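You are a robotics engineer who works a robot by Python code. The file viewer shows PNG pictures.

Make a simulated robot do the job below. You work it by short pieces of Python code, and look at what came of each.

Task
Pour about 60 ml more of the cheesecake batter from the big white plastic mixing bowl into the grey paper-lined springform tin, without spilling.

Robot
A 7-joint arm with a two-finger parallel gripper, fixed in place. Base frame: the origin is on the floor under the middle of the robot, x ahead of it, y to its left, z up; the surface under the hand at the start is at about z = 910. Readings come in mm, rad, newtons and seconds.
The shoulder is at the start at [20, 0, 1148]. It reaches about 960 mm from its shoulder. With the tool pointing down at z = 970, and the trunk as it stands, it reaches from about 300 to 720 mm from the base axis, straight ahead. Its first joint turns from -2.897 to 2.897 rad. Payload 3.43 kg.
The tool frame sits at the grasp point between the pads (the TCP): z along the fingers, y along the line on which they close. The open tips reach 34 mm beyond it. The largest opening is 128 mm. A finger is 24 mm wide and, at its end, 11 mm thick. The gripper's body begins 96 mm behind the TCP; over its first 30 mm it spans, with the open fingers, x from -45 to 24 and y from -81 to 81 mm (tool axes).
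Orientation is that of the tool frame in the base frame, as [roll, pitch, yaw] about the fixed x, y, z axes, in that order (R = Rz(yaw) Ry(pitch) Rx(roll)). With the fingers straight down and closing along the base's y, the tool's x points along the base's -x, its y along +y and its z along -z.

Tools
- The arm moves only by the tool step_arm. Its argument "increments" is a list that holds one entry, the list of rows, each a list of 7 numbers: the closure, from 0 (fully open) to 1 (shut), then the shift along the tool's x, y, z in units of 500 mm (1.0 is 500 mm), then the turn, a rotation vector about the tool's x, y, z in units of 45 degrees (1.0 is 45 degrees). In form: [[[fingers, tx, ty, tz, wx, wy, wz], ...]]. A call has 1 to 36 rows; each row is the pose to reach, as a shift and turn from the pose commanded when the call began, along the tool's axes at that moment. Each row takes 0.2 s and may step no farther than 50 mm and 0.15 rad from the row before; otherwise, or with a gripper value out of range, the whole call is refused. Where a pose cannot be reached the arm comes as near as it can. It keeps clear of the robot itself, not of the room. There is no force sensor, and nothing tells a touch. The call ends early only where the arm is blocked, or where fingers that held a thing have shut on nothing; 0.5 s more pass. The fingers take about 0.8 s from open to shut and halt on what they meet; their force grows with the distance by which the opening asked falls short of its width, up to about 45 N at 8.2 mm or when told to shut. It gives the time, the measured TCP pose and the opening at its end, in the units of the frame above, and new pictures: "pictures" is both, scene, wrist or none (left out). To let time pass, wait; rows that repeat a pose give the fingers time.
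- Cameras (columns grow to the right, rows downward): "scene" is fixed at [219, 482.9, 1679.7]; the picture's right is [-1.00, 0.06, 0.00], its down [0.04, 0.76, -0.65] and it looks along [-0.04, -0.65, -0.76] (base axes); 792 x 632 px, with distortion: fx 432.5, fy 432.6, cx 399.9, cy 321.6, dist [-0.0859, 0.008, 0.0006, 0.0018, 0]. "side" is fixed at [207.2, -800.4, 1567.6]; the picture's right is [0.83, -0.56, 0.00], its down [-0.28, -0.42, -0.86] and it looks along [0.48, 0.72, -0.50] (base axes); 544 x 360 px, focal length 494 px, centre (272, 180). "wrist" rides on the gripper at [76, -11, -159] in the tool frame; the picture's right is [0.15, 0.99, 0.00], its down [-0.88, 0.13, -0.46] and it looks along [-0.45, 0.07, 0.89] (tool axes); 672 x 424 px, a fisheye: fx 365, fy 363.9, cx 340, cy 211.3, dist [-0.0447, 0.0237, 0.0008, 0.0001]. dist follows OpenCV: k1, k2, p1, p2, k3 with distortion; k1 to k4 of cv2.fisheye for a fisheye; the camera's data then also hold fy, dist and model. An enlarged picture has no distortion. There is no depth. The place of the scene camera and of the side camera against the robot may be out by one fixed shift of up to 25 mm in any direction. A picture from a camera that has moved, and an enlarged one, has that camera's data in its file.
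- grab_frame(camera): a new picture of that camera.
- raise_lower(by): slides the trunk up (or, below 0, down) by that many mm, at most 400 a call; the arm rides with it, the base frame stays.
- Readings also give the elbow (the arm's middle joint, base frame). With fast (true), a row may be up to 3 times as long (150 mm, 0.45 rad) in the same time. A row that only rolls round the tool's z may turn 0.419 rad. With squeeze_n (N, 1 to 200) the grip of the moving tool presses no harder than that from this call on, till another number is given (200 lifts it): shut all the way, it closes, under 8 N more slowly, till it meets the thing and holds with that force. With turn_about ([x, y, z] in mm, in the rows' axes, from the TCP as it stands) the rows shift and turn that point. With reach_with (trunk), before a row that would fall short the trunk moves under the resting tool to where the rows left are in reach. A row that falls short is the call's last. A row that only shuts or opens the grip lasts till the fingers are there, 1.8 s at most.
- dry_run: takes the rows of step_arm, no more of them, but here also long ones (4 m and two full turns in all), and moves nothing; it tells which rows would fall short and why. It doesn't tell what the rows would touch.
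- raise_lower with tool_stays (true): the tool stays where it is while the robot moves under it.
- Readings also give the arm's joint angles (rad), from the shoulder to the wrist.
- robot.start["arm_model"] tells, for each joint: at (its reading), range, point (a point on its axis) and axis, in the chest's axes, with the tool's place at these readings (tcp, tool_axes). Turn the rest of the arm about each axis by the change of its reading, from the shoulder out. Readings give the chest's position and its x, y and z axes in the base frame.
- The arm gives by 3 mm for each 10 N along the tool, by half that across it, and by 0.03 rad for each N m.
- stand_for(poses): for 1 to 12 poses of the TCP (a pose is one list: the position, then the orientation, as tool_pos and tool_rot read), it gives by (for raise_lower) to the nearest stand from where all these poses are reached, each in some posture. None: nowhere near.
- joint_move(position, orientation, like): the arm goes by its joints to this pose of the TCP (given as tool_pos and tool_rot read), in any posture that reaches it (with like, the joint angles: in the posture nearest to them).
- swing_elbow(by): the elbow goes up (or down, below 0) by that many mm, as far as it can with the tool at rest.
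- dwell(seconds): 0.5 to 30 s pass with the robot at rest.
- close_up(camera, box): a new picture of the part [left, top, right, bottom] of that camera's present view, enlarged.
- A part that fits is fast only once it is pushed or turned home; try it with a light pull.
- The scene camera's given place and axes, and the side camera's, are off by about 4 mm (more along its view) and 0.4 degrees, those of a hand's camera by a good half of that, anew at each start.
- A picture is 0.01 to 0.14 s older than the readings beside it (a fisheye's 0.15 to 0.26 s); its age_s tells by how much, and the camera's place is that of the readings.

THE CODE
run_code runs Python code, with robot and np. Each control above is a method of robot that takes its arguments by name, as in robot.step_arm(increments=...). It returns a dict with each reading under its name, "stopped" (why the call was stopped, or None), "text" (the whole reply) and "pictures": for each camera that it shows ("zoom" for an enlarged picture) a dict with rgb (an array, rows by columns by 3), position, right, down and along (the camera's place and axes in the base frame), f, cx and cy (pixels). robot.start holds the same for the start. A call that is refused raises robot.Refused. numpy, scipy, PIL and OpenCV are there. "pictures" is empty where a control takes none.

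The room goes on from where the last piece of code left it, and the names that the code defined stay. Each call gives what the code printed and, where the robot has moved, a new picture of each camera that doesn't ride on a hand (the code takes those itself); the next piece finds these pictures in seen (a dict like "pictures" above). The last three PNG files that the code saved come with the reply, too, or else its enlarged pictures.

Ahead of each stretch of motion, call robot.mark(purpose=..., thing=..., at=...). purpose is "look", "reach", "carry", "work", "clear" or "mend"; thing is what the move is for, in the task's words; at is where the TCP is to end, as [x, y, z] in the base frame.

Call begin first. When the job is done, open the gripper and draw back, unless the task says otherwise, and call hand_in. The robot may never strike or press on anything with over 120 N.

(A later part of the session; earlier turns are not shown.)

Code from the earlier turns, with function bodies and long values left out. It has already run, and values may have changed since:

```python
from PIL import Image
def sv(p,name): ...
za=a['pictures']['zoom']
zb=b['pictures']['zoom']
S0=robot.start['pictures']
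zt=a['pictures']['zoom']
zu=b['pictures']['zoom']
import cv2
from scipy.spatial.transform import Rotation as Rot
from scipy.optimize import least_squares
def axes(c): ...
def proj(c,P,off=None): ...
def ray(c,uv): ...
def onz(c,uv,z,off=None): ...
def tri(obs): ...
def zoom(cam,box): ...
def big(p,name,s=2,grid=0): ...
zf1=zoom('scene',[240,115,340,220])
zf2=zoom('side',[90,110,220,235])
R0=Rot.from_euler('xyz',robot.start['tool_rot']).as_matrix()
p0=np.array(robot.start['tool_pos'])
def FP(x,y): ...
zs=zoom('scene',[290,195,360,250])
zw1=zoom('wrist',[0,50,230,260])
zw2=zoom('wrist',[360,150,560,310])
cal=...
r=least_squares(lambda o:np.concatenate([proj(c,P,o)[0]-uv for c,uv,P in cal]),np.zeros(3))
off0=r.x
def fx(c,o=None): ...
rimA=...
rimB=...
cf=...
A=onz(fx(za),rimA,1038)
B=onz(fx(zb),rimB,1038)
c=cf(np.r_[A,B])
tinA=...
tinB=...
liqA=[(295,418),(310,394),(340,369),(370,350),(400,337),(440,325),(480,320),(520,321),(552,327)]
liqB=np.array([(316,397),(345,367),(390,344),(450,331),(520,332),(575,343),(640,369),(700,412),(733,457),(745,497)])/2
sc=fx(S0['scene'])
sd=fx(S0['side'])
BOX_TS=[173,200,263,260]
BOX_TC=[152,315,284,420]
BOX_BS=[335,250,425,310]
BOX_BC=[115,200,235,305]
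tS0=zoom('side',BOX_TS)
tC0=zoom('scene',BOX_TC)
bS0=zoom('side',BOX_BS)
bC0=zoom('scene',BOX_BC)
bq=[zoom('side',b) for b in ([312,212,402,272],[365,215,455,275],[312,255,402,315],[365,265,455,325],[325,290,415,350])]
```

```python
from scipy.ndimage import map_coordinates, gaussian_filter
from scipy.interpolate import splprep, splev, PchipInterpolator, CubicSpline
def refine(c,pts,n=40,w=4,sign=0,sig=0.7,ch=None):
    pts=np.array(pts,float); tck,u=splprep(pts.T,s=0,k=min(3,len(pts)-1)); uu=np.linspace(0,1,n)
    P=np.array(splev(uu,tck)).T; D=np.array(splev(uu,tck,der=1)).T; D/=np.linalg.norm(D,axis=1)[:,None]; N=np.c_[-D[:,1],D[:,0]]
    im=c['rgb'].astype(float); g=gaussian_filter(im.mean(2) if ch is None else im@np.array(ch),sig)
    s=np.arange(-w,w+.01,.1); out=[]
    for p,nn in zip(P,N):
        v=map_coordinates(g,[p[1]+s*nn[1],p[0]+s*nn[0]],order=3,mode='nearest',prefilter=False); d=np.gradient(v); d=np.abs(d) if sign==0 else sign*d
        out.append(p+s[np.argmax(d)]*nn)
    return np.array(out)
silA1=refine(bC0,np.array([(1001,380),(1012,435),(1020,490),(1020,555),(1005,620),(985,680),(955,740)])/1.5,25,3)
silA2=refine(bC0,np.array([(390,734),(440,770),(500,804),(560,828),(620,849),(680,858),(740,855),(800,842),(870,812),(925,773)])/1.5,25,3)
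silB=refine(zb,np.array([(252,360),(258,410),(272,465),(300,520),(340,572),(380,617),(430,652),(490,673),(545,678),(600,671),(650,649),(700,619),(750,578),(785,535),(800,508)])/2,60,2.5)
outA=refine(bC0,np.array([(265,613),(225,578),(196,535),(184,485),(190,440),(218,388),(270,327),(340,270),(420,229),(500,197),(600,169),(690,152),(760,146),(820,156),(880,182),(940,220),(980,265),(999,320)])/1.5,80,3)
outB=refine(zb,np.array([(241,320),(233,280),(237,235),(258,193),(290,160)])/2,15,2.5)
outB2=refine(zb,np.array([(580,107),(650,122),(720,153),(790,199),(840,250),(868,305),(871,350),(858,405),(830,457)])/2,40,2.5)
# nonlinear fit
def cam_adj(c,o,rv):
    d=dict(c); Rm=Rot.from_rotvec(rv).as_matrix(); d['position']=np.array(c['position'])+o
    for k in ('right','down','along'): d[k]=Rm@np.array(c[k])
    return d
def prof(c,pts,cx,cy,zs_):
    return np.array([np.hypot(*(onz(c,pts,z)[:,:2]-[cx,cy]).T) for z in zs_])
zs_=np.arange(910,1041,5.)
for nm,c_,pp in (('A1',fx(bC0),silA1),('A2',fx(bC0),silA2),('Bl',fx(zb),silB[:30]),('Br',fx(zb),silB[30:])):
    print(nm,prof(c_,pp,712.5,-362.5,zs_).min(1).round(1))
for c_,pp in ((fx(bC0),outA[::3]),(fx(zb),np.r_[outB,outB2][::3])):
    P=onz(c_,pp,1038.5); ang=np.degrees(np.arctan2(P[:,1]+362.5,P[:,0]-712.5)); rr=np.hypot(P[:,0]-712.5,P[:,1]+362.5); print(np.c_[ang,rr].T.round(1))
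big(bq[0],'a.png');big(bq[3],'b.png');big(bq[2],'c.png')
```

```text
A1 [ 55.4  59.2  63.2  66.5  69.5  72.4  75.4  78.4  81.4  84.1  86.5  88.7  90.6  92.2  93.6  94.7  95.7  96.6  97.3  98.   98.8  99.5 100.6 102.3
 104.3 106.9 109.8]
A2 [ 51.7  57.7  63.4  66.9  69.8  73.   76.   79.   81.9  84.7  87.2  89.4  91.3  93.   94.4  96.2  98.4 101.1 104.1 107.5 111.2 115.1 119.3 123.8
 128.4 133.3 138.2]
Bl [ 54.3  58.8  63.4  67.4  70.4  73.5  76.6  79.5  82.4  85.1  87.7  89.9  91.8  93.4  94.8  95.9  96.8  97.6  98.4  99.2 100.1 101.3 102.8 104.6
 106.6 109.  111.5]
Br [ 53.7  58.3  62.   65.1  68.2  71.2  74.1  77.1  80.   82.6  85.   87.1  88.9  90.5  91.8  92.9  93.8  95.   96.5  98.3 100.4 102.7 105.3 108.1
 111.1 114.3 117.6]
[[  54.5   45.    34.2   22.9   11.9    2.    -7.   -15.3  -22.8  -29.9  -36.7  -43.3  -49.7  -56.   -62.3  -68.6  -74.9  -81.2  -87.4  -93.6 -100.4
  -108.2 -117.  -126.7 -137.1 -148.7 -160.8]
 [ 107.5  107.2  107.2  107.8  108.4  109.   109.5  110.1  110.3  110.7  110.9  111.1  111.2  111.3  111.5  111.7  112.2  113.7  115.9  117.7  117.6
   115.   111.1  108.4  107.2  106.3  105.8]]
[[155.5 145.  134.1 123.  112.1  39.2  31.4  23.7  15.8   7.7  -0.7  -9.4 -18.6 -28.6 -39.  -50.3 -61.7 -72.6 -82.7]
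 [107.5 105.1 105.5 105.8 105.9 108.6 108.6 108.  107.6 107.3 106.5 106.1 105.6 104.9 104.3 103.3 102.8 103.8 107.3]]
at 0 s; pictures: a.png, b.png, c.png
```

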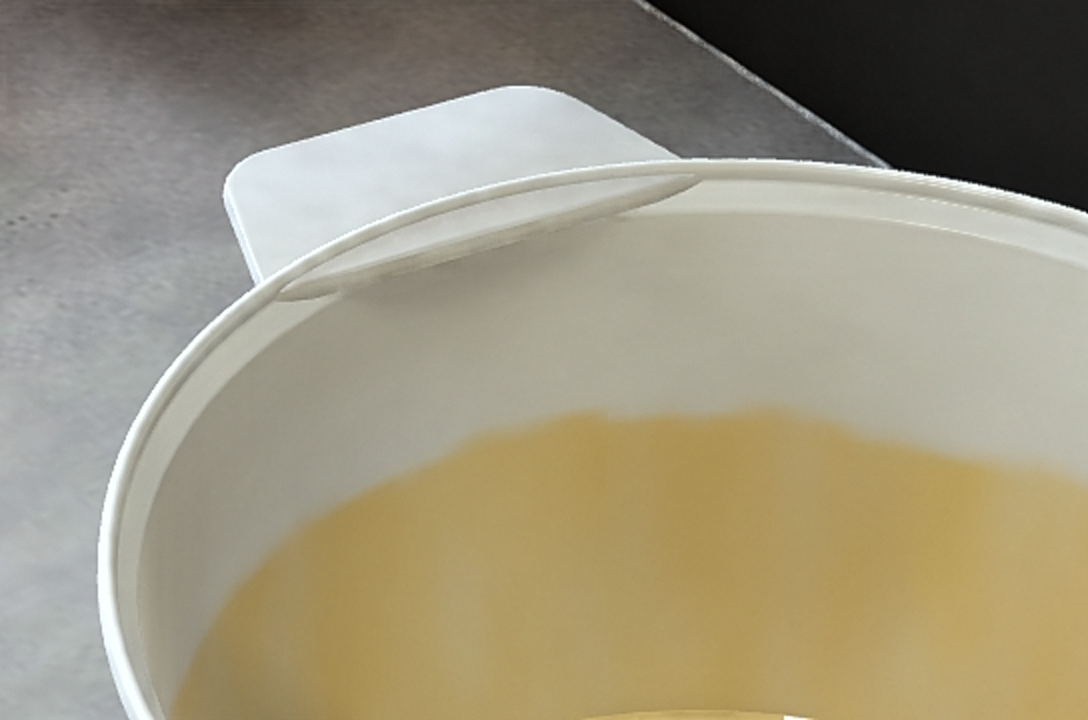

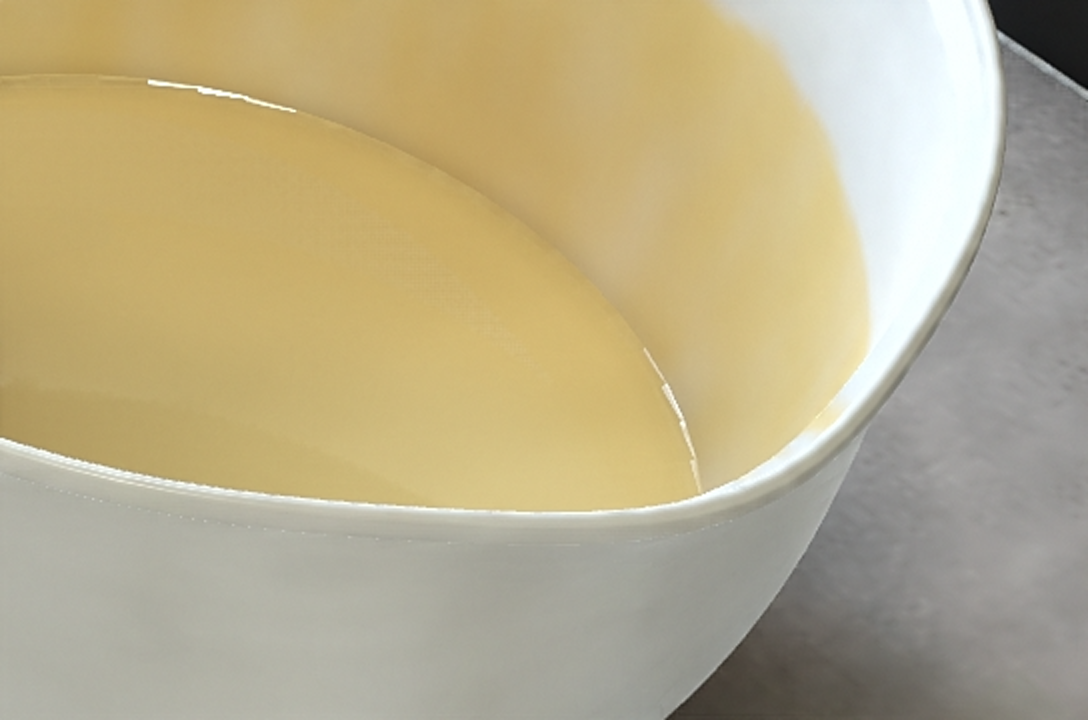

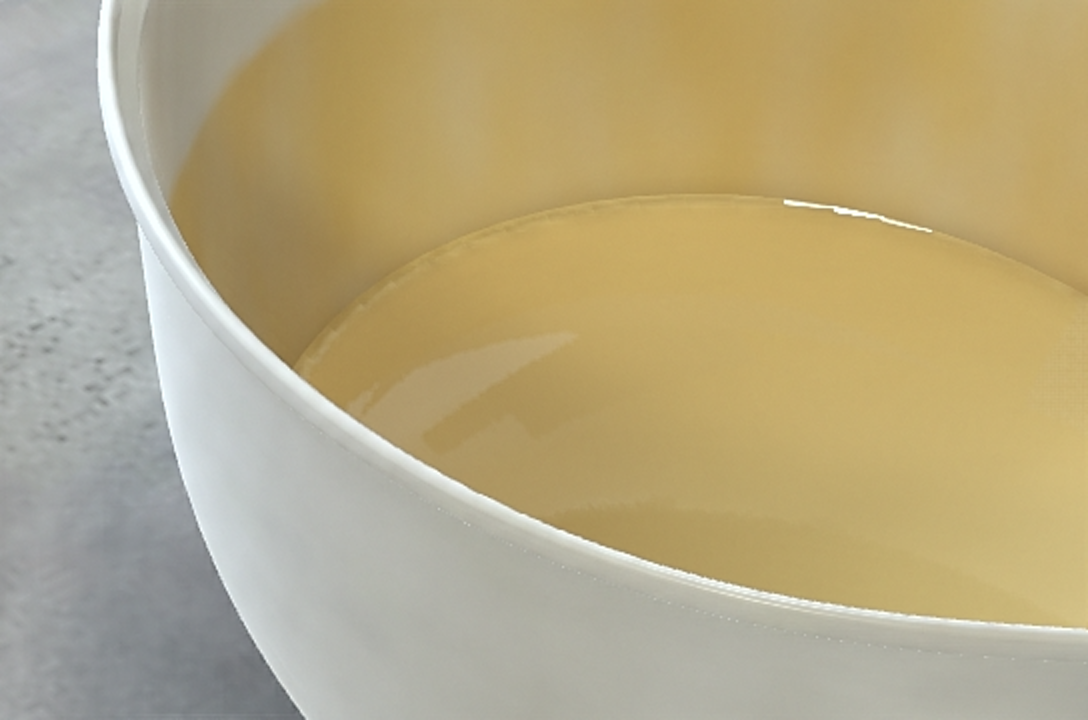

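```python
tinOA=refine(zt,[(150,205),(125,238),(105,285),(97,330),(103,372),(130,418),(165,450)],30,3)
tinOA2=refine(zt,[(410,77),(450,76),(480,81)],6,3); tinOA3=refine(zt,[(525,98),(560,120),(588,155),(605,195)],15,3)
tinOB=refine(tS0,np.array([(170,178),(220,150),(275,124)])/2,10,2.5); tinOB2=refine(tS0,np.array([(975,172),(1020,208),(1060,262)])/2,10,2.5)
tinOB3=refine(zu,[(105,120),(99,145),(102,170)],8,2.5)
lB=refine(bS0,np.array([(22,420),(80,360),(160,307),(260,272),(380,255),(480,258),(570,268),(680,298),(780,340),(880,405),(960,474),(1010,535),(1045,605)])/2,50,2)
lA=refine(bC0,np.array([(463,622),(490,580),(540,540),(600,503),(680,470),(760,455),(840,456),(905,469)])/1.5,40,2.5)
def rimcurve(q,th):
    cx,cy,z,Rr,a,w,az,dz=q; d=(th-az+np.pi)%(2*np.pi)-np.pi; g=np.exp(-(d/w)**2); r=Rr+a*g
    return np.c_[cx+r*np.cos(th),cy+r*np.sin(th),z+dz*g]
TH=np.linspace(-np.pi,np.pi,721)
def raycurve(c,pts,C):
    # min distance between each ray and a polyline
    d=ray(c,pts); V=C-np.array(c['position']); W=V[None]-(d@V.T)[:,:,None]*d[:,None,:]
    A_=W[:,:-1];B_=W[:,1:]-A_; t=np.clip(-(A_*B_).sum(2)/((B_*B_).sum(2)+1e-12),0,1); Q=A_+t[:,:,None]*B_; D=np.linalg.norm(Q,axis=2); i=D.argmin(1); k=np.arange(len(d))
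    s=np.sign((np.cross(B_[k,i],Q[k,i])*d).sum(1))
    return D[k,i]*s
def circ(cx,cy,z,r): return np.c_[cx+r*np.cos(TH),cy+r*np.sin(TH),np.full(len(TH),z)]
drops=[((432,358),(752/1.5,358/1.5)),((330,324),(728/1.5,404/1.5)),((469,319),(720/1.5,339/1.5))]
def unpack(x):
    o=x[0:3]
    return (lambda c:cam_adj(c,o+x[3:6],x[6:9])),(lambda c:cam_adj(c,o+x[9:12],x[12:15])),(lambda c:cam_adj(c,x[15:18],x[18:21]))
tinW=refine(zw2,np.array([(272,749),(310,759),(345,765)])/1.5,5,2); tinW2=refine(zw2,np.array([(420,766),(480,753),(543,721)])/1.5,10,2); tinW3=refine(zw2,np.array([(166,630),(176,655),(193,686)])/1.5,5,2)
def res(x,v=False):
    Cs,Cd,Cw=unpack(x); q=x[21:29]; zl,rl=x[29:31]; tn=x[31:35]; zc=x[35]
    R_=[x[3:6]/3,x[6:9]/.005,x[9:12]/3,x[12:15]/.005,x[15:18]/1.7,x[18:21]/.003,[(zc-910)/3],[q[7]/1.]]
    for i,(c,uv,P) in enumerate(cal): R_.append((proj((Cs if i<4 else Cd)(c),P)[0]-uv)/3)
    C=rimcurve(q,TH)
    R_+= [(np.abs(raycurve(Cs(bC0),outA,C))-2)/.6,(np.abs(raycurve(Cd(zb),np.r_[outB[2:],outB2],C))-2)/.6]
    L=circ(q[0],q[1],zl,rl); R_+=[raycurve(Cs(bC0),lA,L)/.8,raycurve(Cd(bS0),lB,L)/.8]
    T=circ(*tn); R_+=[(np.abs(raycurve(Cs(zt),np.r_[tinOA,tinOA2,tinOA3],T))-2)/.6,(np.abs(raycurve(Cd(tS0),np.r_[tinOB,tinOB2],T))-2)/.6,(np.abs(raycurve(Cd(zu),tinOB3,T))-2)/.6,(np.abs(raycurve(Cw(zw2),np.r_[tinW,tinW2,tinW3],T))-2)/.6,raycurve(Cs(zt),tinA,T)/1.,raycurve(Cd(zu),tinB,T)/1.]
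    for a_,b_ in drops: R_.append((onz(Cs(zs),a_,zc)-onz(Cw(zw1),b_,zc))[0,:2]/1.5)
    zz=np.arange(930,990,10.); pr=[prof(c_,pp,q[0],q[1],zz).min(1) for c_,pp in ((Cs(bC0),silA1),(Cs(bC0),silA2),(Cd(zb),silB[:30]),(Cd(zb),silB[30:]))]
    R_.append((np.array(pr)-np.mean(pr,0)).ravel()/.4)
    if v: print([round(float(np.sqrt(np.mean(np.square(a)))),2) for a in R_])
    return np.concatenate(R_)
x0=np.r_[off0,np.zeros(18),712,-362,1040,102,8,.3,np.radians(-99),0,955,78,562,-49,976,89,912]
r=least_squares(res,x0,loss='soft_l1',x_scale=np.r_[[1]*6,[.002]*3,[1]*3,[.002]*3,[1]*3,[.002]*3,1,1,1,1,1,.03,.02,[1]*8],max_nfev=40); X=r.x; res(X,True)
print(X[:21].round(4).tolist()); print(X[21:],np.degrees(X[27]))
Cs,Cd,Cw=unpack(X)
for nm,c_,pp in (('A1',Cs(bC0),silA1),('A2',Cs(bC0),silA2),('Bl',Cd(zb),silB[:30]),('Br',Cd(zb),silB[30:])):
    print(nm,prof(c_,pp,X[21],X[22],zs_).min(1).round(1))
```

```text
[3.27, 0.93, 3.27, 1.59, 0.37, 1.13, 4.48, 0.22, 1.1, 0.74, 0.25, 0.54, 0.52, 0.76, 0.78, 0.44, 0.87, 1.0, 1.54, 0.65, 0.76, 0.63, 0.7, 1.3, 1.93, 0.73, 0.54, 0.28, 0.51, 1.66]
[-9.6967, -14.8517, 7.5791, 1.1223, -0.4773, -16.9291, -0.0073, 0.0008, 0.0034, -1.1229, 0.476, 16.9374, 0.001, 0.0138, -0.0001, 0.0976, -0.5478, 0.9502, -0.0055, -0.0009, -0.0019]
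[ 709.78 -372.65 1039.35  105.78    8.02    0.31   -1.73    0.22  948.35   81.26  558.6   -58.63  978.71   91.46  923.44] -98.99104303934632
A1 [ 56.3  60.2  64.   67.1  70.   73.   76.   79.   81.7  84.4  86.7  88.7  90.4  91.9  93.2  94.2  95.   95.7  96.5  97.2  98.   98.9 100.4 102.3
 104.8 107.7 111. ]
A2 [ 53.4  59.4  63.8  66.9  70.   73.1  76.2  79.2  82.1  84.7  87.   89.1  90.8  92.3  94.   96.2  98.8 101.9 105.2 109.  113.  117.2 121.7 126.4
 131.3 136.4 141.6]
Bl [ 56.   60.4  64.5  67.6  70.5  73.5  76.4  79.2  82.1  84.6  87.   89.2  90.9  92.4  93.8  94.8  95.7  96.5  97.2  98.   98.7  99.8 101.2 102.8
 104.8 107.  109.4]
Br [ 56.   60.5  65.   68.3  71.4  74.4  77.4  80.3  83.2  86.   88.4  90.6  92.4  94.   95.4  96.5  97.5  98.7 100.2 101.9 103.9 106.2 108.7 111.3
 114.2 117.3 120.5]
at 0 s; pictures: none, as the robot has not moved
```

```python
print(raycurve(fx(bC0),outA[:3],circ(712,-362,1040,95)),raycurve(fx(zb),outB[:3],circ(712,-362,1040,95)),raycurve(zw2,tinW2[:3],circ(562,-49,976,70)))
SG=np.sign(raycurve(fx(bC0),outA[:1],circ(712,-362,1040,95)))[0]
def rc(c,p,C): return SG*raycurve(c,p,C)   # + outside
def res(x,v=False):
    Cs,Cd,Cw=unpack(x); q=x[21:29]; zl,rl=x[29:31]; tn=x[31:35]; zc=x[35]
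    R_=[x[3:6]/3,x[6:9]/.005,x[9:12]/3,x[12:15]/.005,x[15:18]/1.7,x[18:21]/.003,[(zc-910)/3],[q[7]/1.]]
    for i,(c,uv,P) in enumerate(cal): R_.append((proj((Cs if i<4 else Cd)(c),P)[0]-uv)/3)
    C=rimcurve(q,TH); L=circ(q[0],q[1],zl,rl); T=circ(*tn)
    E=[rc(Cs(bC0),outA,C)-2,rc(Cd(zb),np.r_[outB[2:],outB2],C)-2,rc(Cs(bC0),lA,L),rc(Cd(bS0),lB,L),
       rc(Cs(zt),np.r_[tinOA,tinOA2,tinOA3],T)-2,rc(Cd(tS0),np.r_[tinOB,tinOB2],T)-2,rc(Cd(zu),tinOB3,T)-2,rc(Cw(zw2),np.r_[tinW,tinW2,tinW3],T)-2,rc(Cs(zt),tinA,T),rc(Cd(zu),tinB,T),rc(Cs(za),rimA,C),rc(Cd(zb),rimB,C)]
    R_+=[e/2 for e in E]
    if v:
        for e in E: print(e[::max(1,len(e)//20)].round(1))
    for a_,b_ in drops: R_.append((onz(Cs(zs),a_,zc)-onz(Cw(zw1),b_,zc))[0,:2]/1.5)
    zz=np.arange(930,990,10.); pr=[prof(c_,pp,q[0],q[1],zz).min(1) for c_,pp in ((Cs(bC0),silA1),(Cs(bC0),silA2),(Cd(zb),silB[:30]),(Cd(zb),silB[30:]))]
    R_.append((np.array(pr)-np.mean(pr,0)).ravel()/1.5)
    if v: print([round(float(np.sqrt(np.mean(np.square(a)))),2) for a in R_])
    return np.concatenate(R_)
XS=np.r_[[1]*6,[.002]*3,[1]*3,[.002]*3,[1]*3,[.002]*3,1,1,1,1,1,.03,.02,[1]*8]
r=least_squares(res,x0,x_scale=XS,max_nfev=20); X=r.x; res(X,True)
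print(X[:21].round(4).tolist()); print(X[21:],np.degrees(X[27]))
Cs,Cd,Cw=unpack(X)
for nm,c_,pp in (('A1',Cs(bC0),silA1),('A2',Cs(bC0),silA2),('Bl',Cd(zb),silB[:30]),('Br',Cd(zb),silB[30:])):
    print(nm,prof(c_,pp,X[21],X[22],zs_).min(1).round(1))
```

```text
[-12.01 -12.14 -12.23] [-11.68 -11.66 -11.92] [-15.76 -15.4  -15.24]
[ 0.3 -0.1  0.1  0.1  0.1  0.  -0.1 -0.1 -0.2 -0.2 -0.2 -0.3 -0.4 -0.4 -0.4 -0.3 -0.   0.  -0.  -0.2]
[ 0.6 -1.6 -1.6 -1.4 -1.3 -1.4  0.5  0.2  0.2  0.1  0.  -0.   0.   0.  -0.2 -0.1 -0.1 -0.1 -0.2 -0.1 -0.2 -0.7 -1.  -1.2 -1.  -0.7 -0.1]
[-0.9 -0.9 -0.7 -0.9 -0.7 -0.7 -0.1 -0.2 -0.2 -0.2  0.5  0.5  0.5  0.6  0.7  0.7 -0.4 -0.4 -0.5 -0.4]
[ 0.5  0.5 -0.4  0.5  0.4  0.3  0.4  0.2  0.2  0.2  0.1  0.   0.1 -0.1  0.1  0.  -0.   0.  -0.  -0.   0.  -0.   0.1  0.2  0.3]
[ 0.3  0.1  0.1  0.1  0.2  0.1  0.1  0.1  0.1  0.1  0.1  0.  -0.   0.  -0.   0.2  0.3  0.3 -1.4  0.2  0.2  0.2  0.2  0.2  0.1 -0. ]
[-0.1 -0.1 -0.2 -0.1 -0.1 -0.2 -0.2 -0.2 -0.2 -0.2 -1.1 -1.  -0.2 -0.2 -0.2 -0.2 -0.2 -0.3 -0.2 -0.2]
[-0.5 -0.6 -0.8 -1.1 -0.9  0.1 -0.   0. ]
[ 0.9  0.5 -0.6 -0.8 -0.7  0.4  0.2  0.2  0.1  0.1  0.1 -1.  -1.4 -0.1 -0.1  0.5 -0.8 -0.7 -0.8 -0.2]
[ 0.6  0.6  0.5  0.5  0.9  0.9 -0.6 -0.9  0.1  0.9  1.1  0.4  0.8  0.5  0.1  0.4  0.1  0.3]
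[ 0.3  0.9 -0.2 -0.4 -0.5 -0.8 -0.8 -0.9 -0.3  0.2  0.6  0.2  0.8  0.1  0.9]
[ 0.4  0.8  0.8  1.9  2.3  2.6  1.6  1.1  0.4  0.6  1.4  0.7  0.5  1.2  1.1  1.3  0.8  0.8  0.3  0.4 -0.4  0.4  1.2  0.4  0.4]
[ 0.7  0.3  0.4  0.6  1.   1.   0.9  1.2  0.9  0.4  0.6  0.9  1.2  1.3  1.8  1.   0.4 -0.  -0.1 -0.4  0.   0.3  0.1  0.4  0.9]
[0.35, 0.92, 0.35, 0.58, 0.54, 0.62, 0.3, 0.52, 0.11, 0.21, 0.38, 0.52, 0.32, 0.02, 0.35, 0.18, 0.11, 0.39, 0.29, 0.14, 0.13, 0.19, 0.32, 0.31, 0.32, 0.31, 0.56, 0.4, 0.48, 0.45, 0.52, 0.26]
[-11.8921, -4.2563, 13.5493, -0.5605, -0.1944, -1.7362, 0.0071, -0.0004, 0.0035, 0.5604, 0.1944, 1.7362, 0.0011, 0.0049, 0.0003, -0.0515, -0.7, 1.4382, 0.0, -0.001, -0.0031]
[ 714.07 -363.65 1036.42  104.66    8.67    0.3    -1.73   -0.52  948.09   79.21  562.12  -51.    974.98   91.58  910.89] -99.0171370041925
A1 [ 58.2  62.2  65.8  68.8  71.7  74.7  77.7  80.8  83.5  86.1  88.3  90.4  92.   93.5  94.7  95.8  96.6  97.4  98.1  98.9  99.7 100.7 102.1 104.1
 106.4 109.2 112.3]
A2 [ 55.9  61.8  65.7  68.7  71.8  74.7  77.8  80.7  83.5  86.1  88.3  90.3  92.   93.4  95.   97.1  99.5 102.3 105.5 109.  112.8 116.8 121.1 125.6
 130.3 135.2 140.2]
Bl [ 58.8  63.2  66.9  69.9  72.9  75.9  78.8  81.7  84.4  87.   89.3  91.1  92.8  94.2  95.4  96.3  97.1  97.9  98.7  99.4 100.5 101.8 103.5 105.4
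 107.6 110.1 112.8]
Br [ 58.6  63.1  66.4  69.5  72.5  75.5  78.5  81.4  84.2  86.7  88.9  90.7  92.4  93.9  95.1  96.   97.1  98.5 100.2 102.1 104.4 106.8 109.5 112.4
 115.4 118.7 122.1]
at 0 s; pictures: none, as the robot has not moved
```

```python
BC=np.array([X[21],X[22],X[23]]); AZ=X[27]; TIN=X[31:35].copy()
es=np.array([np.cos(AZ),np.sin(AZ),0]); ez=np.array([0,0,1.]); el=np.cross(ez,es)
RB0=np.c_[es,el,ez]   # bowl frame: x to spout, origin at rim centre
zo=np.array([910,915,920,930,940,950,960,970,980,990,1000,1010,1020,1030,1038.])-1036.4
ro=np.array([56,62,66.2,72.2,78.2,83.9,88.7,92.3,95,96.8,98.3,99.7,101,102.5,106.])
rout=PchipInterpolator(zo,ro)
g=np.arange(-116,116,1.5); gz=np.arange(-122+.5,1.6,1.)
GX,GY,GZ=np.meshgrid(g,g,gz,indexing='ij'); GA=np.arctan2(GY,GX)
def rin(z,a): return rout(z)-3.0+8.7*np.exp(-(a/.3)**2)*np.clip((z+35)/35,0,1)**2
m=np.hypot(GX,GY)<rin(GZ,GA); VX=np.c_[GX[m],GY[m],GZ[m]]; VX=VX+np.random.default_rng(0).uniform(-.5,.5,VX.shape)*[1.5,1.5,1]; dv=1.5*1.5/1000
LIP=np.array([112.5,0,1.5])
V0=(VX[:,2]<948.1-1036.4).sum()*dv; print('V0',V0)
def vkeep(t,h=0):
    u=np.array([-np.sin(t),0,np.cos(t)]); return ((VX-LIP)@u<h).sum()*dv
for t in range(44,66,2): print(t,round(vkeep(np.radians(t))),round(vkeep(np.radians(t),5)))
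# grasp
al=np.radians(11); be=np.radians(15)
def grasp(BC):
    er=-el
    dn=-(np.sin(al)*er+np.cos(al)*ez); ty=np.cos(al)*er-np.sin(al)*ez
    tz=np.cos(be)*dn+np.sin(be)*es; tx=np.cross(ty,tz)
    Pc=BC+er*100.2+ez*(-12)   # centre line passes here
    return Pc+tz*5.0, np.c_[tx,ty,tz]
PG,RG=grasp(BC); print(el,PG,RG,PG+34*RG[:,2])
def pose6(p,R): return [*map(float,p),*map(float,Rot.from_matrix(R).as_euler('xyz'))]
pg_b=RB0.T@(PG-BC); Rg_b=RB0.T@RG
def tool_from_bowl(lip,t):
    RB=RB0@Rot.from_rotvec([0,t,0]).as_matrix(); o=lip-RB@LIP; return o+RB@pg_b,RB@Rg_b
poses=[pose6(PG-85*RG[:,2],RG),pose6(PG,RG),pose6(PG+[0,0,110],RG)]+[pose6(*tool_from_bowl(np.array([562,-55,z]),np.radians(t))) for t,z in((0,1148),(30,1090),(50,1050),(62,1035))]
print(np.array(poses)); print(robot.stand_for(poses=poses)['text'])
CMD=[p0.copy(),R0.copy()]
def rows(path):
    p,R=CMD; out=[]
    for P,Rr,gp in path:
        out.append([float(gp),*map(float,R.T@(P-p)/500),*map(float,Rot.from_matrix(R.T@Rr).as_rotvec()/(np.pi/4))])
    return out
def go(path,**k):
    r=robot.step_arm(increments=[rows(path)],**k)
    if r['stopped'] is None: CMD[0]=np.array(path[-1][0]).copy(); CMD[1]=path[-1][1].copy()
    else: print('STOPPED',r['text'])
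    return r
def toPR(q): return np.array(q[:3]),Rot.from_euler('xyz',q[3:]).as_matrix()
print(robot.dry_run(increments=[rows([(*toPR(q),.5) for q in poses])])['text'])
eS=np.array([(115,458),(190,412),(270,360),(350,311),(420,292),(488,284),(495,308),(580,290),(670,282),(760,292),(850,320),(930,360),(1010,440)])/2
eC=[(163,370),(180,310),(230,241),(300,190),(370,162),(440,153),(510,161),(560,180),(578,200)]
eW=np.array([(175,595),(200,635),(250,668),(330,687),(420,677),(495,643)])/1.5
for z in (930,935,940,945):
    print(z,[np.hypot(*(onz(c_,e,z)[:,:2]-TIN[:2]).T).round(1) for c_,e in ((Cd(tS0),eS),(Cs(zt),eC),(Cw(zw2),eW))])
print(tri([(Cd(tS0),(1080/2,289/2)),(Cs(zt),(162,166))]),tri([(Cd(tS0),(750/2,571/2)),(Cs(zt),(385,69))]),tri([(Cd(tS0),(356/2,599/2)),(Cs(zt),(503,81))]))
```

```text
V0 520.8187499999999
44 510 623
46 437 543
48 371 469
50 311 402
52 256 341
54 207 285
56 163 235
58 125 189
60 91 149
62 62 112
64 37 81
[ 0.99 -0.16  0.  ] [ 615.82 -349.37 1019.67] [[-0.2  -0.97  0.14]
 [-0.95  0.15 -0.28]
 [ 0.25 -0.19 -0.95]] [ 620.63 -359.04  987.44]
[[ 603.8  -325.18 1100.27   -2.94   -0.26   -1.78]
 [ 615.82 -349.37 1019.67   -2.94   -0.26   -1.78]
 [ 615.82 -349.37 1129.67   -2.94   -0.26   -1.78]
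 [ 481.38   70.39 1129.76   -2.94   -0.26   -1.78]
 [ 480.47   64.68 1129.81   -2.97    0.27   -1.78]
 [ 477.34   44.96 1123.46   -2.99    0.61   -1.79]
 [ 474.66   28.03 1124.63   -3.01    0.82   -1.8 ]]
by: 100.0
every row is in reach
930 [array([90.9, 87.2, 88.1, 92.9, 92.8, 91.4, 83.3, 86.8, 90.1, 90.9, 90.2, 89.7, 87.7]), array([88. , 89.4, 91.1, 91.6, 91.4, 89.8, 88.9, 89.3, 86.9]), array([89. , 91.7, 91.8, 91.2, 89.8, 87.8])]
935 [array([87.1, 82.4, 82.3, 86.3, 85.9, 84.3, 76.3, 79.8, 83.3, 84.6, 84.7, 85.3, 85.2]), array([85.7, 86. , 86.6, 86.8, 86.8, 85.8, 85.8, 87.3, 85.6]), array([88.3, 90. , 89.2, 87.5, 85.5, 83.5])]
940 [array([83.7, 77.9, 76.6, 79.7, 79. , 77.2, 69.3, 72.7, 76.5, 78.3, 79.4, 81.2, 83.1]), array([83.6, 82.7, 82.3, 82. , 82.2, 81.8, 82.9, 85.5, 84.5]), array([87.6, 88.5, 86.7, 83.9, 81.3, 79.2])]
945 [array([80.7, 73.7, 71.1, 73.3, 72.2, 70.2, 62.3, 65.7, 69.7, 72.3, 74.3, 77.4, 81.6]), array([81.7, 79.5, 78. , 77.3, 77.5, 77.9, 80.2, 84. , 83.6]), array([87.1, 87.1, 84.3, 80.4, 77.1, 74.9])]
(array([643.81, -95.16, 985.39]), [np.float64(0.01625978188648117), np.float64(0.016259781886365923)]) (array([ 560.07, -133.96,  990.3 ]), [np.float64(4.9681506704000125), np.float64(4.968150670400077)]) (array([ 503.33, -115.18, 1000.36]), [np.float64(8.709491104089729), np.float64(8.709491104089754)])
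at 0 s; pictures: scene, side
```

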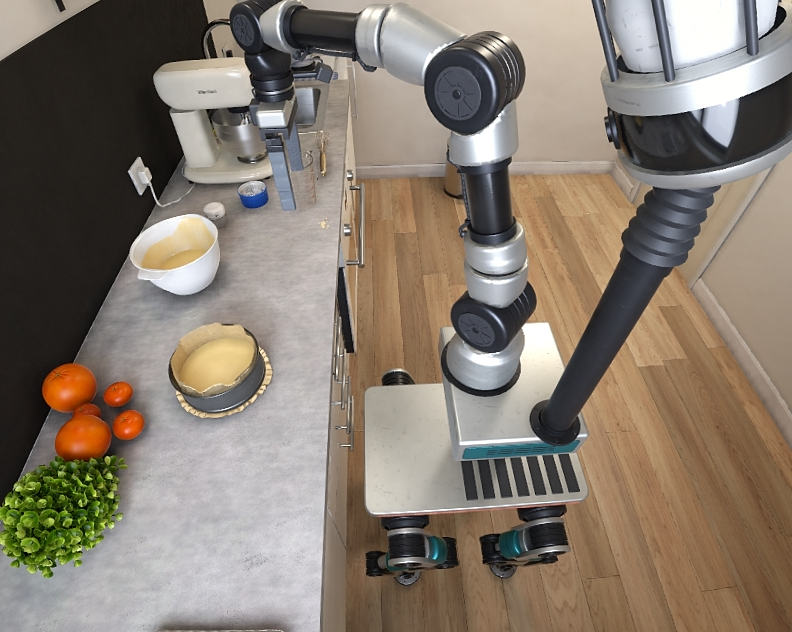

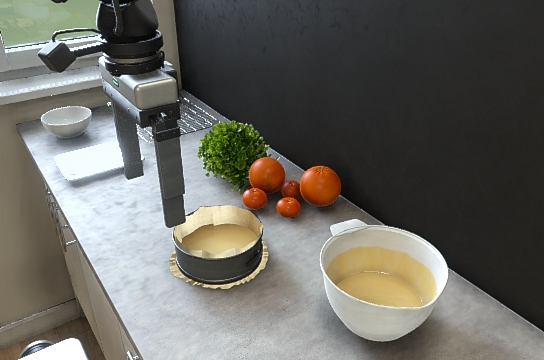

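```python
for q in poses: print(robot.stand_for(poses=[q])['text'],end='; ')
AM=robot.start['arm_model']; q0=np.array(AM['at']); PT=np.array(AM['point']); AX=np.array(AM['axis']); RNG=np.array(AM['range']); CH=np.array(robot.start['chest position'])
def fk(q,ch=CH):
    R=np.eye(3);t=np.zeros(3);pts=[];ax=[]
    for i in range(7):
        pts.append(R@PT[i]+t+ch); ax.append(R@AX[i])
        Ri=Rot.from_rotvec(AX[i]/np.linalg.norm(AX[i])*(q[i]-q0[i])).as_matrix(); t=R@(PT[i]-Ri@PT[i])+t; R=R@Ri
    return R@np.array(AM['tcp'])+t+ch,R@np.array(AM['tool_axes']).T,np.array(pts),np.array(ax)
def ik(q,P,Rr):
    q=q.copy()
    for _ in range(30):
        p,R,pts,ax=fk(q); e=np.r_[(P-p)/500,Rot.from_matrix(Rr@R.T).as_rotvec()]
        J=np.r_[np.cross(ax,p-pts).T/500,ax.T]; q+=np.linalg.pinv(J)@e
        if np.linalg.norm(e)<1e-5:break
    return q
def interp(a,b,s): return a[0]+(b[0]-a[0])*s, a[1]@Rot.from_rotvec(Rot.from_matrix(a[1].T@b[1]).as_rotvec()*s).as_matrix()
q=q0.copy(); prev=(p0,R0); print()
for ps in poses:
    nx=toPR(ps)
    for s in np.linspace(0,1,15): q=ik(q,*interp(prev,nx,s))
    prev=nx; print(q,fk(q)[2][3],fk(q)[2][5])
```

```text
by: 100.0; by: 100.0; by: 100.0; by: 0.0; by: 0.0; by: 0.0; by: 0.0; 
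[ 0.6   0.71  0.29  1.16 -0.45  1.08 -1.61] [ 241.67 -137.65 1398.39] [ 568.27 -253.87 1338.29]
[ 0.6   0.84  0.26  1.15 -0.48  0.95 -1.6 ] [ 266.31 -157.64 1361.12] [ 580.29 -278.05 1257.69]
[ 0.6   0.77  0.29  0.96 -0.44  1.2  -1.69] [ 253.75 -147.77 1381.2 ] [ 580.29 -278.05 1367.69]
[ 0.07  0.25  0.46  1.79 -0.48  1.14 -0.8 ] [ 143.54    6.92 1487.04] [ 445.85  141.71 1367.78]
[ 0.41  0.13  0.48  1.94  0.2   0.86 -1.4 ] [  99.56  -17.01 1499.49] [ 424.93    9.88 1368.37]
[ 0.64  0.17  0.46  2.03  0.7   0.9  -1.92] [ 104.7   -42.91 1496.12] [ 409.61  -86.69 1326.15]
[ 0.76  0.24  0.45  2.05  0.89  1.01 -2.15] [ 116.97  -69.89 1488.56] [ 400.8  -142.2  1293.64]
at 0 s; pictures: scene, side
```

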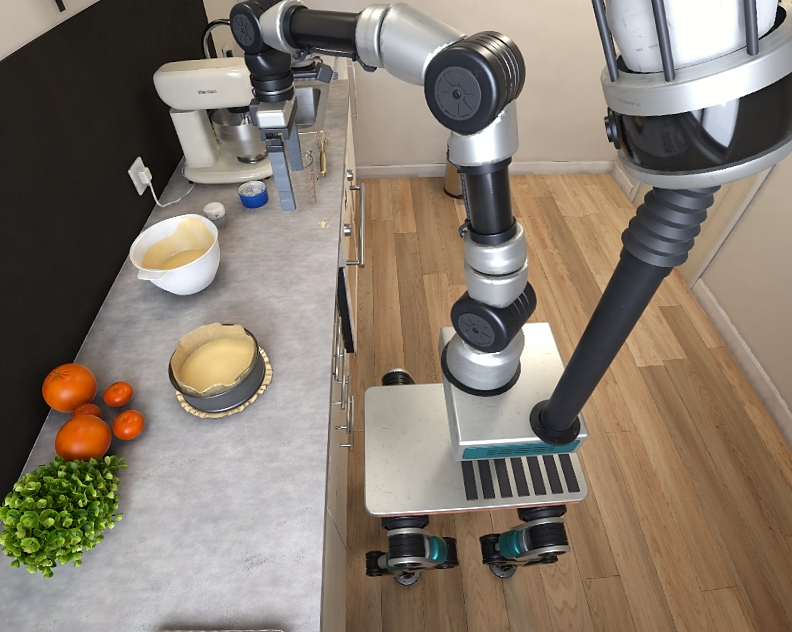

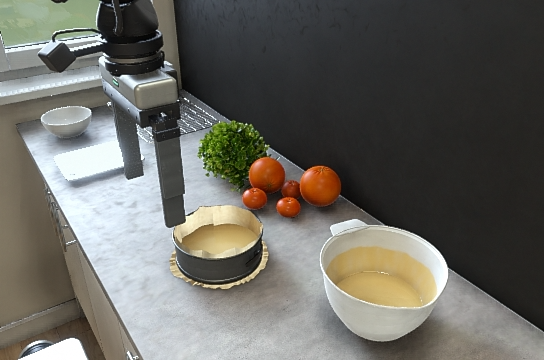

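```python
def ss(s): s=np.clip(s,0,1); return s*s*(3-2*s)
PRE=PG-80*RG[:,2]
n=16; path=[]
c1=p0+np.array([90,-15,-5]); c2=PRE-70*RG[:,2]
for i in range(1,n+1):
    s=ss(i/n); P=(1-s)**3*p0+3*(1-s)**2*s*c1+3*(1-s)*s*s*c2+s**3*PRE
    path.append((P,interp((p0,R0),(PRE,RG),s)[1],.6*s))
d=robot.dry_run(increments=[rows(path+[(PG,RG,.6)])]); print(d['text'])
if 'every row is in reach' in d['text']:
    robot.mark(purpose='reach',thing='big white plastic mixing bowl',at=PG.round(1).tolist())
    r=go(path,pictures='wrist'); print(r['text']); w1=r['pictures']['wrist']; big(w1,'a.png',2); rd1=r
```

```text
every row is in reach
t: 3.6
tool_pos: [603.7, -327.3, 1097.7]
tool_rot: [-2.94, -0.261, -1.781]
finger_gap: 52.2
joint angles: [0.586, 0.714, 0.272, 1.157, -0.445, 1.072, -1.616]
elbow: [246.0, -134.7, 1398.9]
joints allow a turn about the tool's z of: [5.236, -1.571]
trunk travel left (down, up): [-211.0, 113.0]
chest position: [0.9, -0.4, 1146.7]
chest axes: [[1.0, 0.0, 0.0], [0.0, 1.0, 0.0], [0.0, 0.0, 1.0]]
at 4 s; pictures: scene, side, a.png
```

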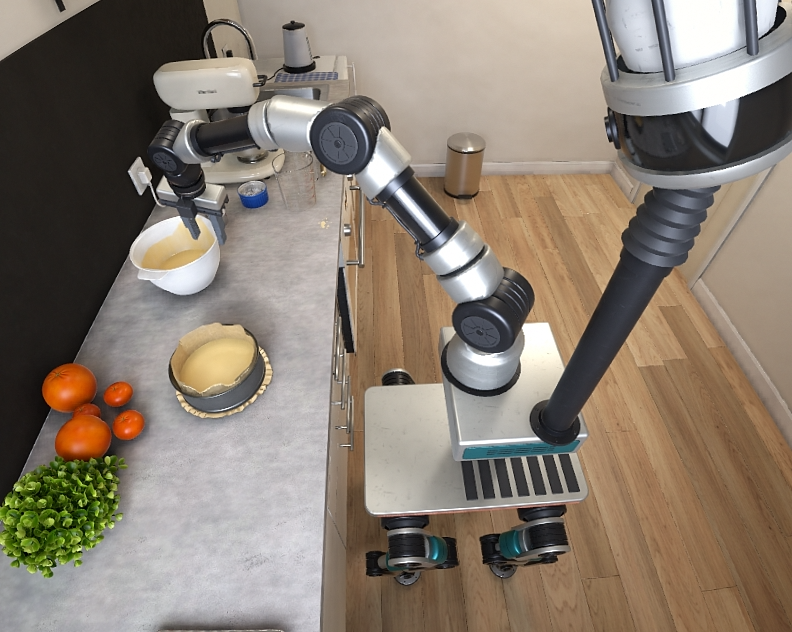

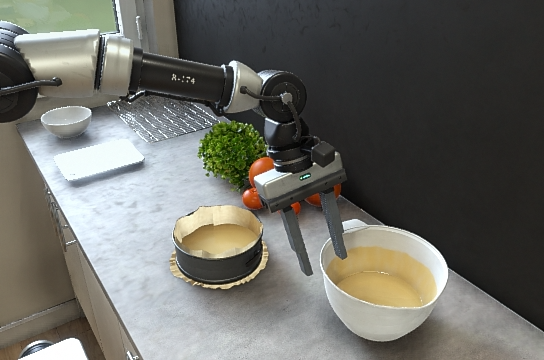

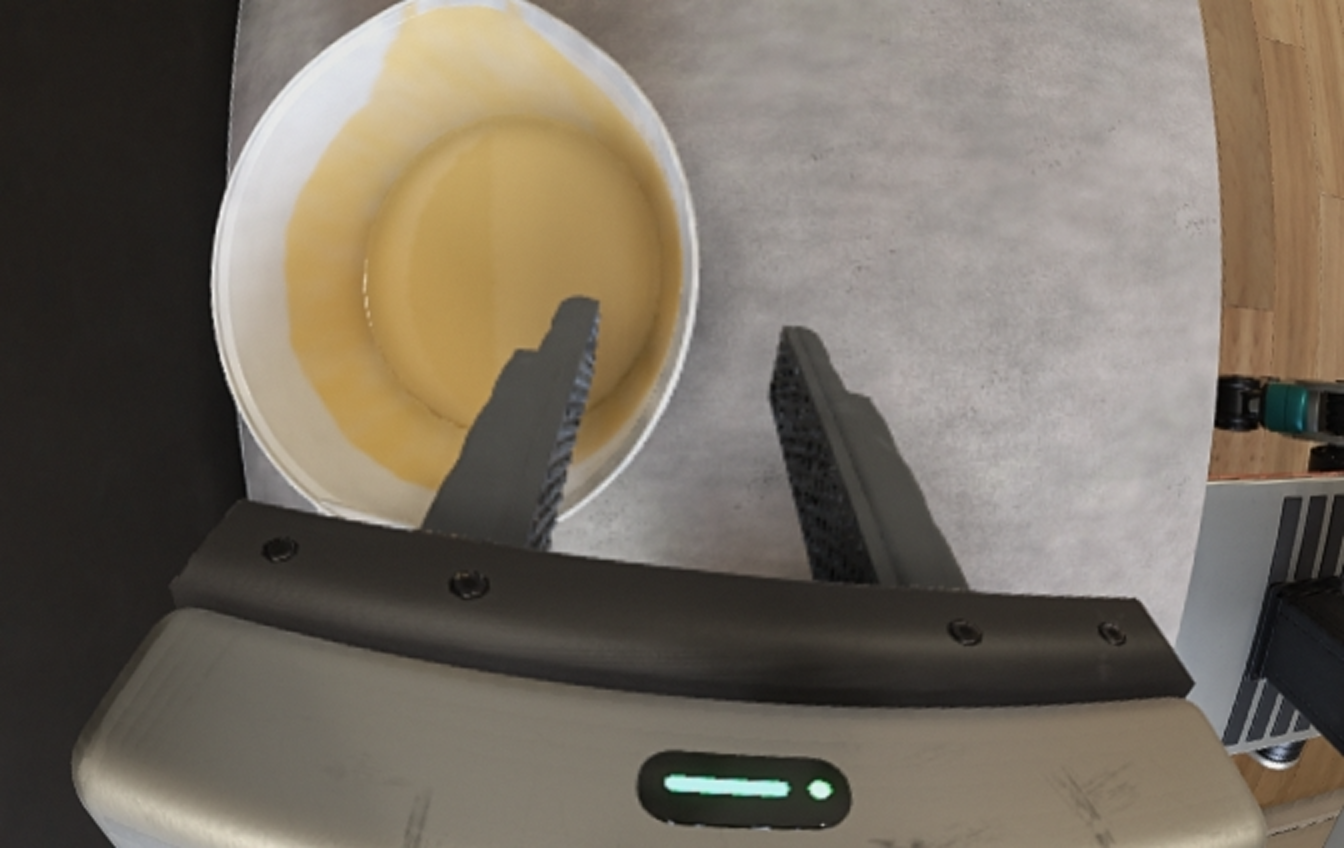

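```python
r=robot.grab_frame(camera='wrist'); w1=r['pictures']['wrist']; print(r['text'],w1['position'],rd1['pictures']['wrist']['position'])
wz1=zoom('wrist',[95,0,365,270]); sz1=zoom('side',[270,195,405,285]); cz1=zoom('scene',[125,190,250,300])
def draw(c,curves,name,s=2,pts=()):
    im=cv2.resize(c['rgb'],None,fx=s,fy=s,interpolation=cv2.INTER_CUBIC).copy()
    for C,col in curves:
        for u in proj(c,C):
            if np.all(np.abs(u)<1e4): cv2.circle(im,(int(round((u[0]+.5)*s-.5)),int(round((u[1]+.5)*s-.5))),1 if len(C)>20 else 3,col,-1)
    Image.fromarray(im).save(name)
def tipsat(p,R,gap): return np.array([p+R@[x,s*(gap/2+t),34] for s in (1,-1) for x in (-12,12) for t in (0,11)])
p1,R1=toPR([*rd1['tool_pos'],*rd1['tool_rot']])
cur=[(rimcurve(X[21:29],TH[::6]),(255,0,0)),(circ(BC[0],BC[1],X[29],X[30])[::8],(0,0,255)),(tipsat(p1,R1,52.2),(0,255,0))]
draw(wz1,cur,'a.png',1.5);draw(Cd(sz1),cur,'b.png');draw(Cs(cz1),cur,'c.png',1.5)
tS1=zoom('side',BOX_TS); tC1=zoom('scene',BOX_TC)
```

```text
taken [ 578.5 -356.2 1271.1] [ 578.5 -356.2 1271.1]
at 4 s; pictures: a.png, b.png, c.png
```

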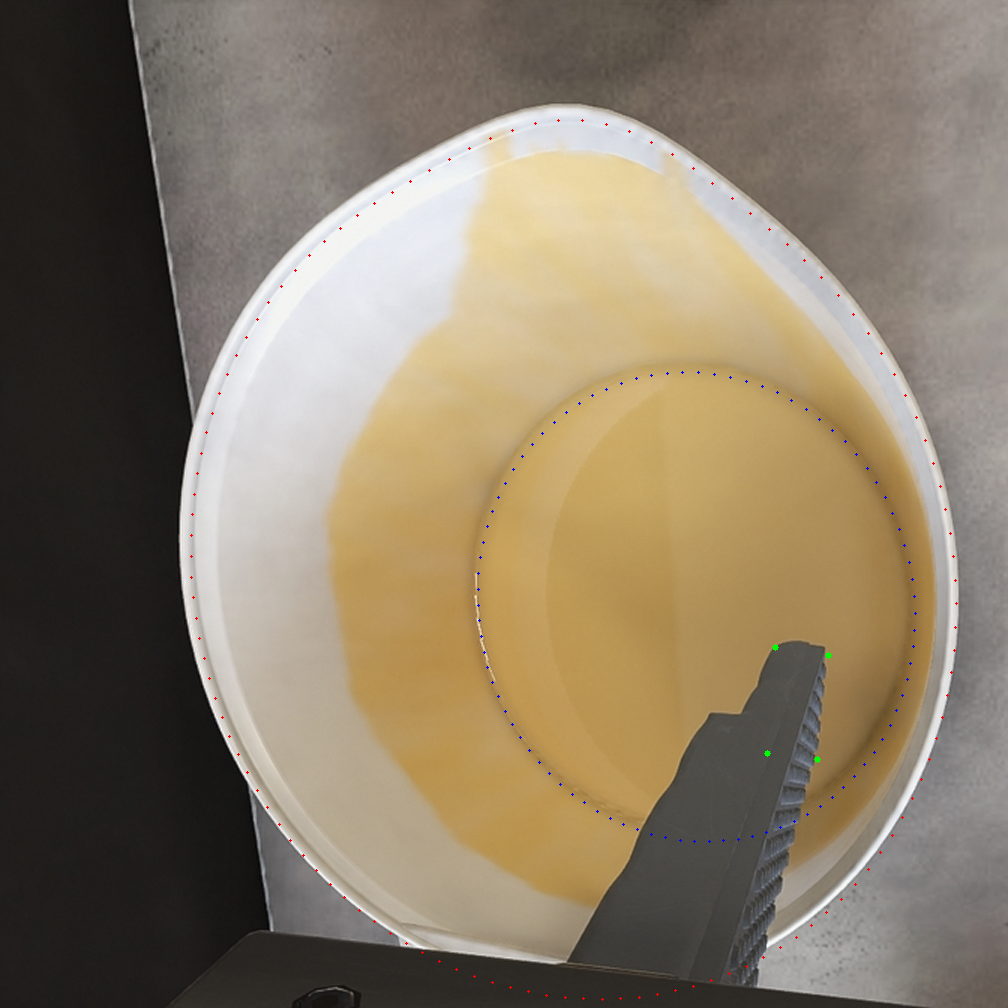

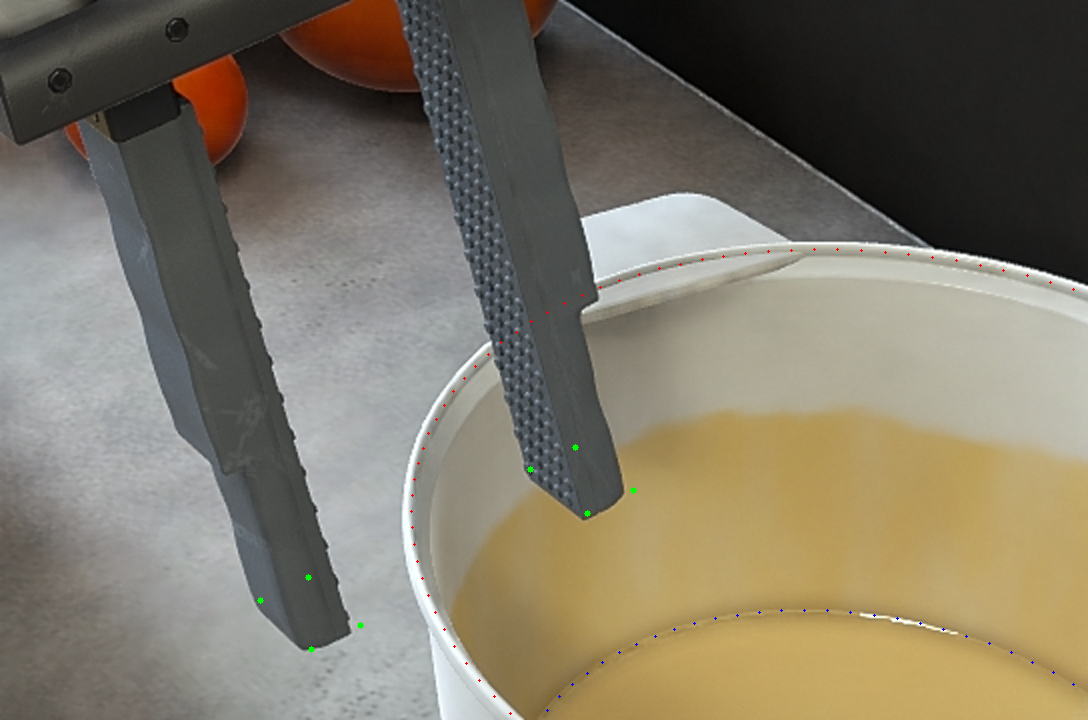

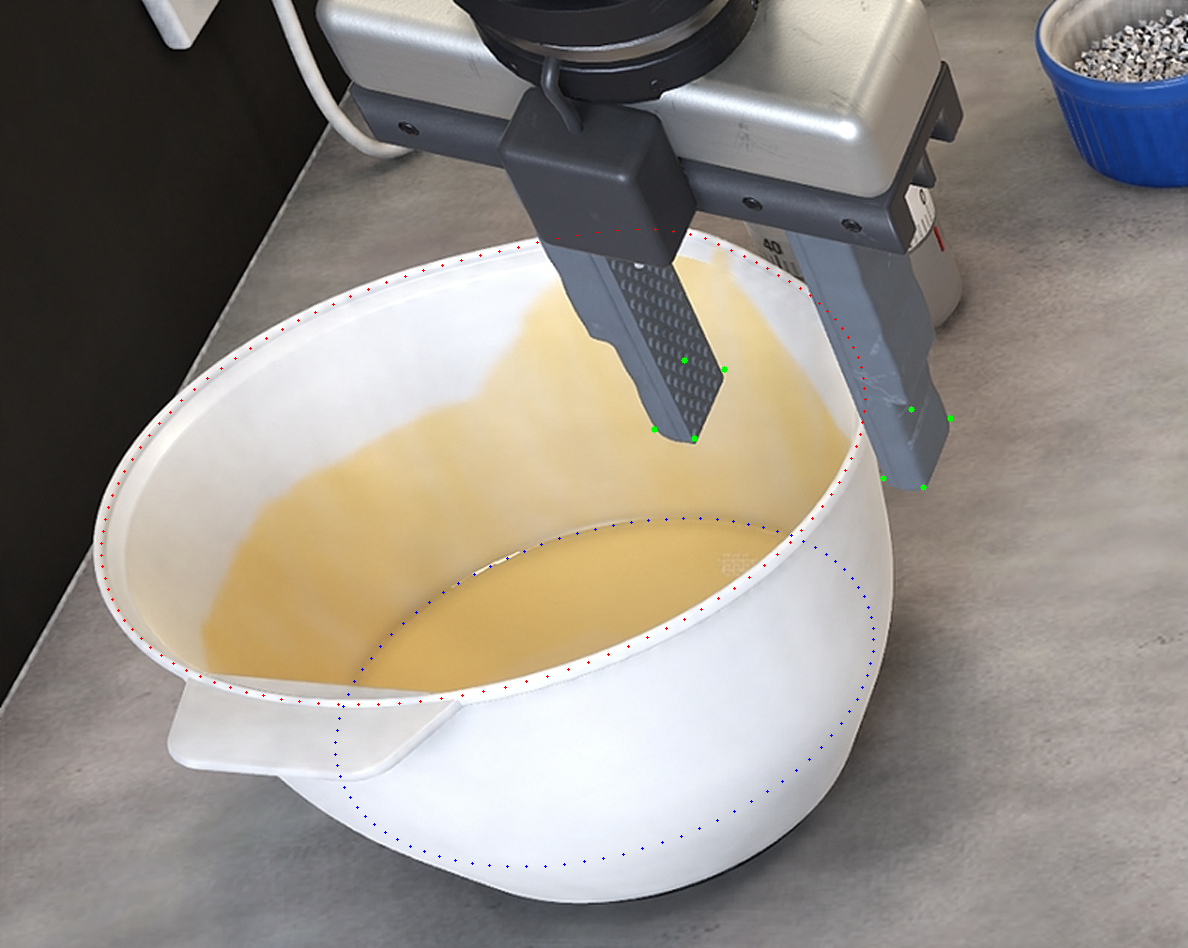

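```python
outW=refine(wz1,np.array([(395,940),(320,878),(255,797),(205,688),(180,560),(190,430),(235,320),(310,228),(400,165),(480,123),(560,103),(640,119),(720,174),(800,243),(880,335),(935,450),(959,580),(945,715),(900,822),(840,897),(785,937)])/1.5,120,4)
Pw=onz(wz1,outW,1036.4); ang=np.degrees(np.arctan2(Pw[:,1]-BC[1],Pw[:,0]-BC[0])); 
ms=np.abs((ang+99+180)%360-180)>35; cw=cf(Pw[ms]); print(cw)
ang=np.degrees(np.arctan2(Pw[:,1]-cw[1],Pw[:,0]-cw[0])); print(np.c_[ang,np.hypot(Pw[:,0]-cw[0],Pw[:,1]-cw[1])][::2].T.round(1))
PGc=PG+np.array([0.8,0.8,1.5])
n=7; path=[(PRE+(PGc-PRE)*ss(i/n),RG,.6+.12*ss(i/n)) for i in range(1,n+1)]+[(PGc,RG,1.0)]
r=go(path); print(r['text']); rd2=r
w2=robot.grab_frame(camera='wrist')['pictures']['wrist']; big(w2,'a.png',1.5)
p2,R2=toPR([*rd2['tool_pos'],*rd2['tool_rot']])
cur=[(rimcurve(X[21:29],TH[::6]),(255,0,0)),(circ(BC[0],BC[1],X[29],X[30])[::8],(0,0,255))]
sz2=zoom('side',[290,205,465,350]); cz2=zoom('scene',[125,190,250,300])
draw(Cd(sz2),cur,'b.png');draw(Cs(cz2),cur,'c.png',1.5)
```

```text
[ 715.35 -366.49  106.22]
[[  59.8   54.2   48.6   43.    37.5   32.1   26.7   21.3   16.    10.6    5.4    0.1   -5.1  -10.4  -15.6  -20.8  -25.9  -31.2  -36.4  -41.6  -46.9
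   -52.1  -57.4  -62.6  -67.9  -73.   -78.1  -83.   -87.7  -92.4  -97.  -101.6 -106.1 -110.5 -114.9 -119.3 -123.8 -128.4 -132.9 -137.4 -142.  -146.4
  -150.9 -155.4 -159.8 -164.3 -168.8 -173.3 -177.9  177.5  172.8  168.1  163.3  158.4  153.5  148.4  143.2  138.   132.6  127.1]
 [ 106.   105.9  106.   106.   106.1  106.2  106.2  106.3  106.4  106.4  106.4  106.5  106.5  106.5  106.5  106.5  106.5  106.3  106.1  106.1  106.
   106.   105.8  105.8  106.   106.4  107.5  108.9  110.6  112.4  113.5  113.5  112.6  111.2  109.4  108.   107.   106.4  106.1  106.   105.9  106.
   106.1  106.2  106.2  106.3  106.3  106.3  106.4  106.5  106.5  106.5  106.5  106.4  106.4  106.3  106.3  106.1  106.1  105.9]]
t: 6.0
tool_pos: [617.2, -350.6, 1022.9]
tool_rot: [-2.923, -0.255, -1.79]
finger_gap: 5.0
joint angles: [0.593, 0.834, 0.244, 1.159, -0.468, 0.932, -1.593]
elbow: [262.4, -154.5, 1363.4]
joints allow a turn about the tool's z of: [5.236, -1.571]
trunk travel left (down, up): [-211.0, 113.0]
chest position: [0.9, -0.5, 1146.7]
chest axes: [[1.0, 0.0, 0.0], [0.0, 1.0, 0.0001], [0.0, -0.0001, 1.0]]
at 6 s; pictures: scene, side, a.png, b.png, c.png
```

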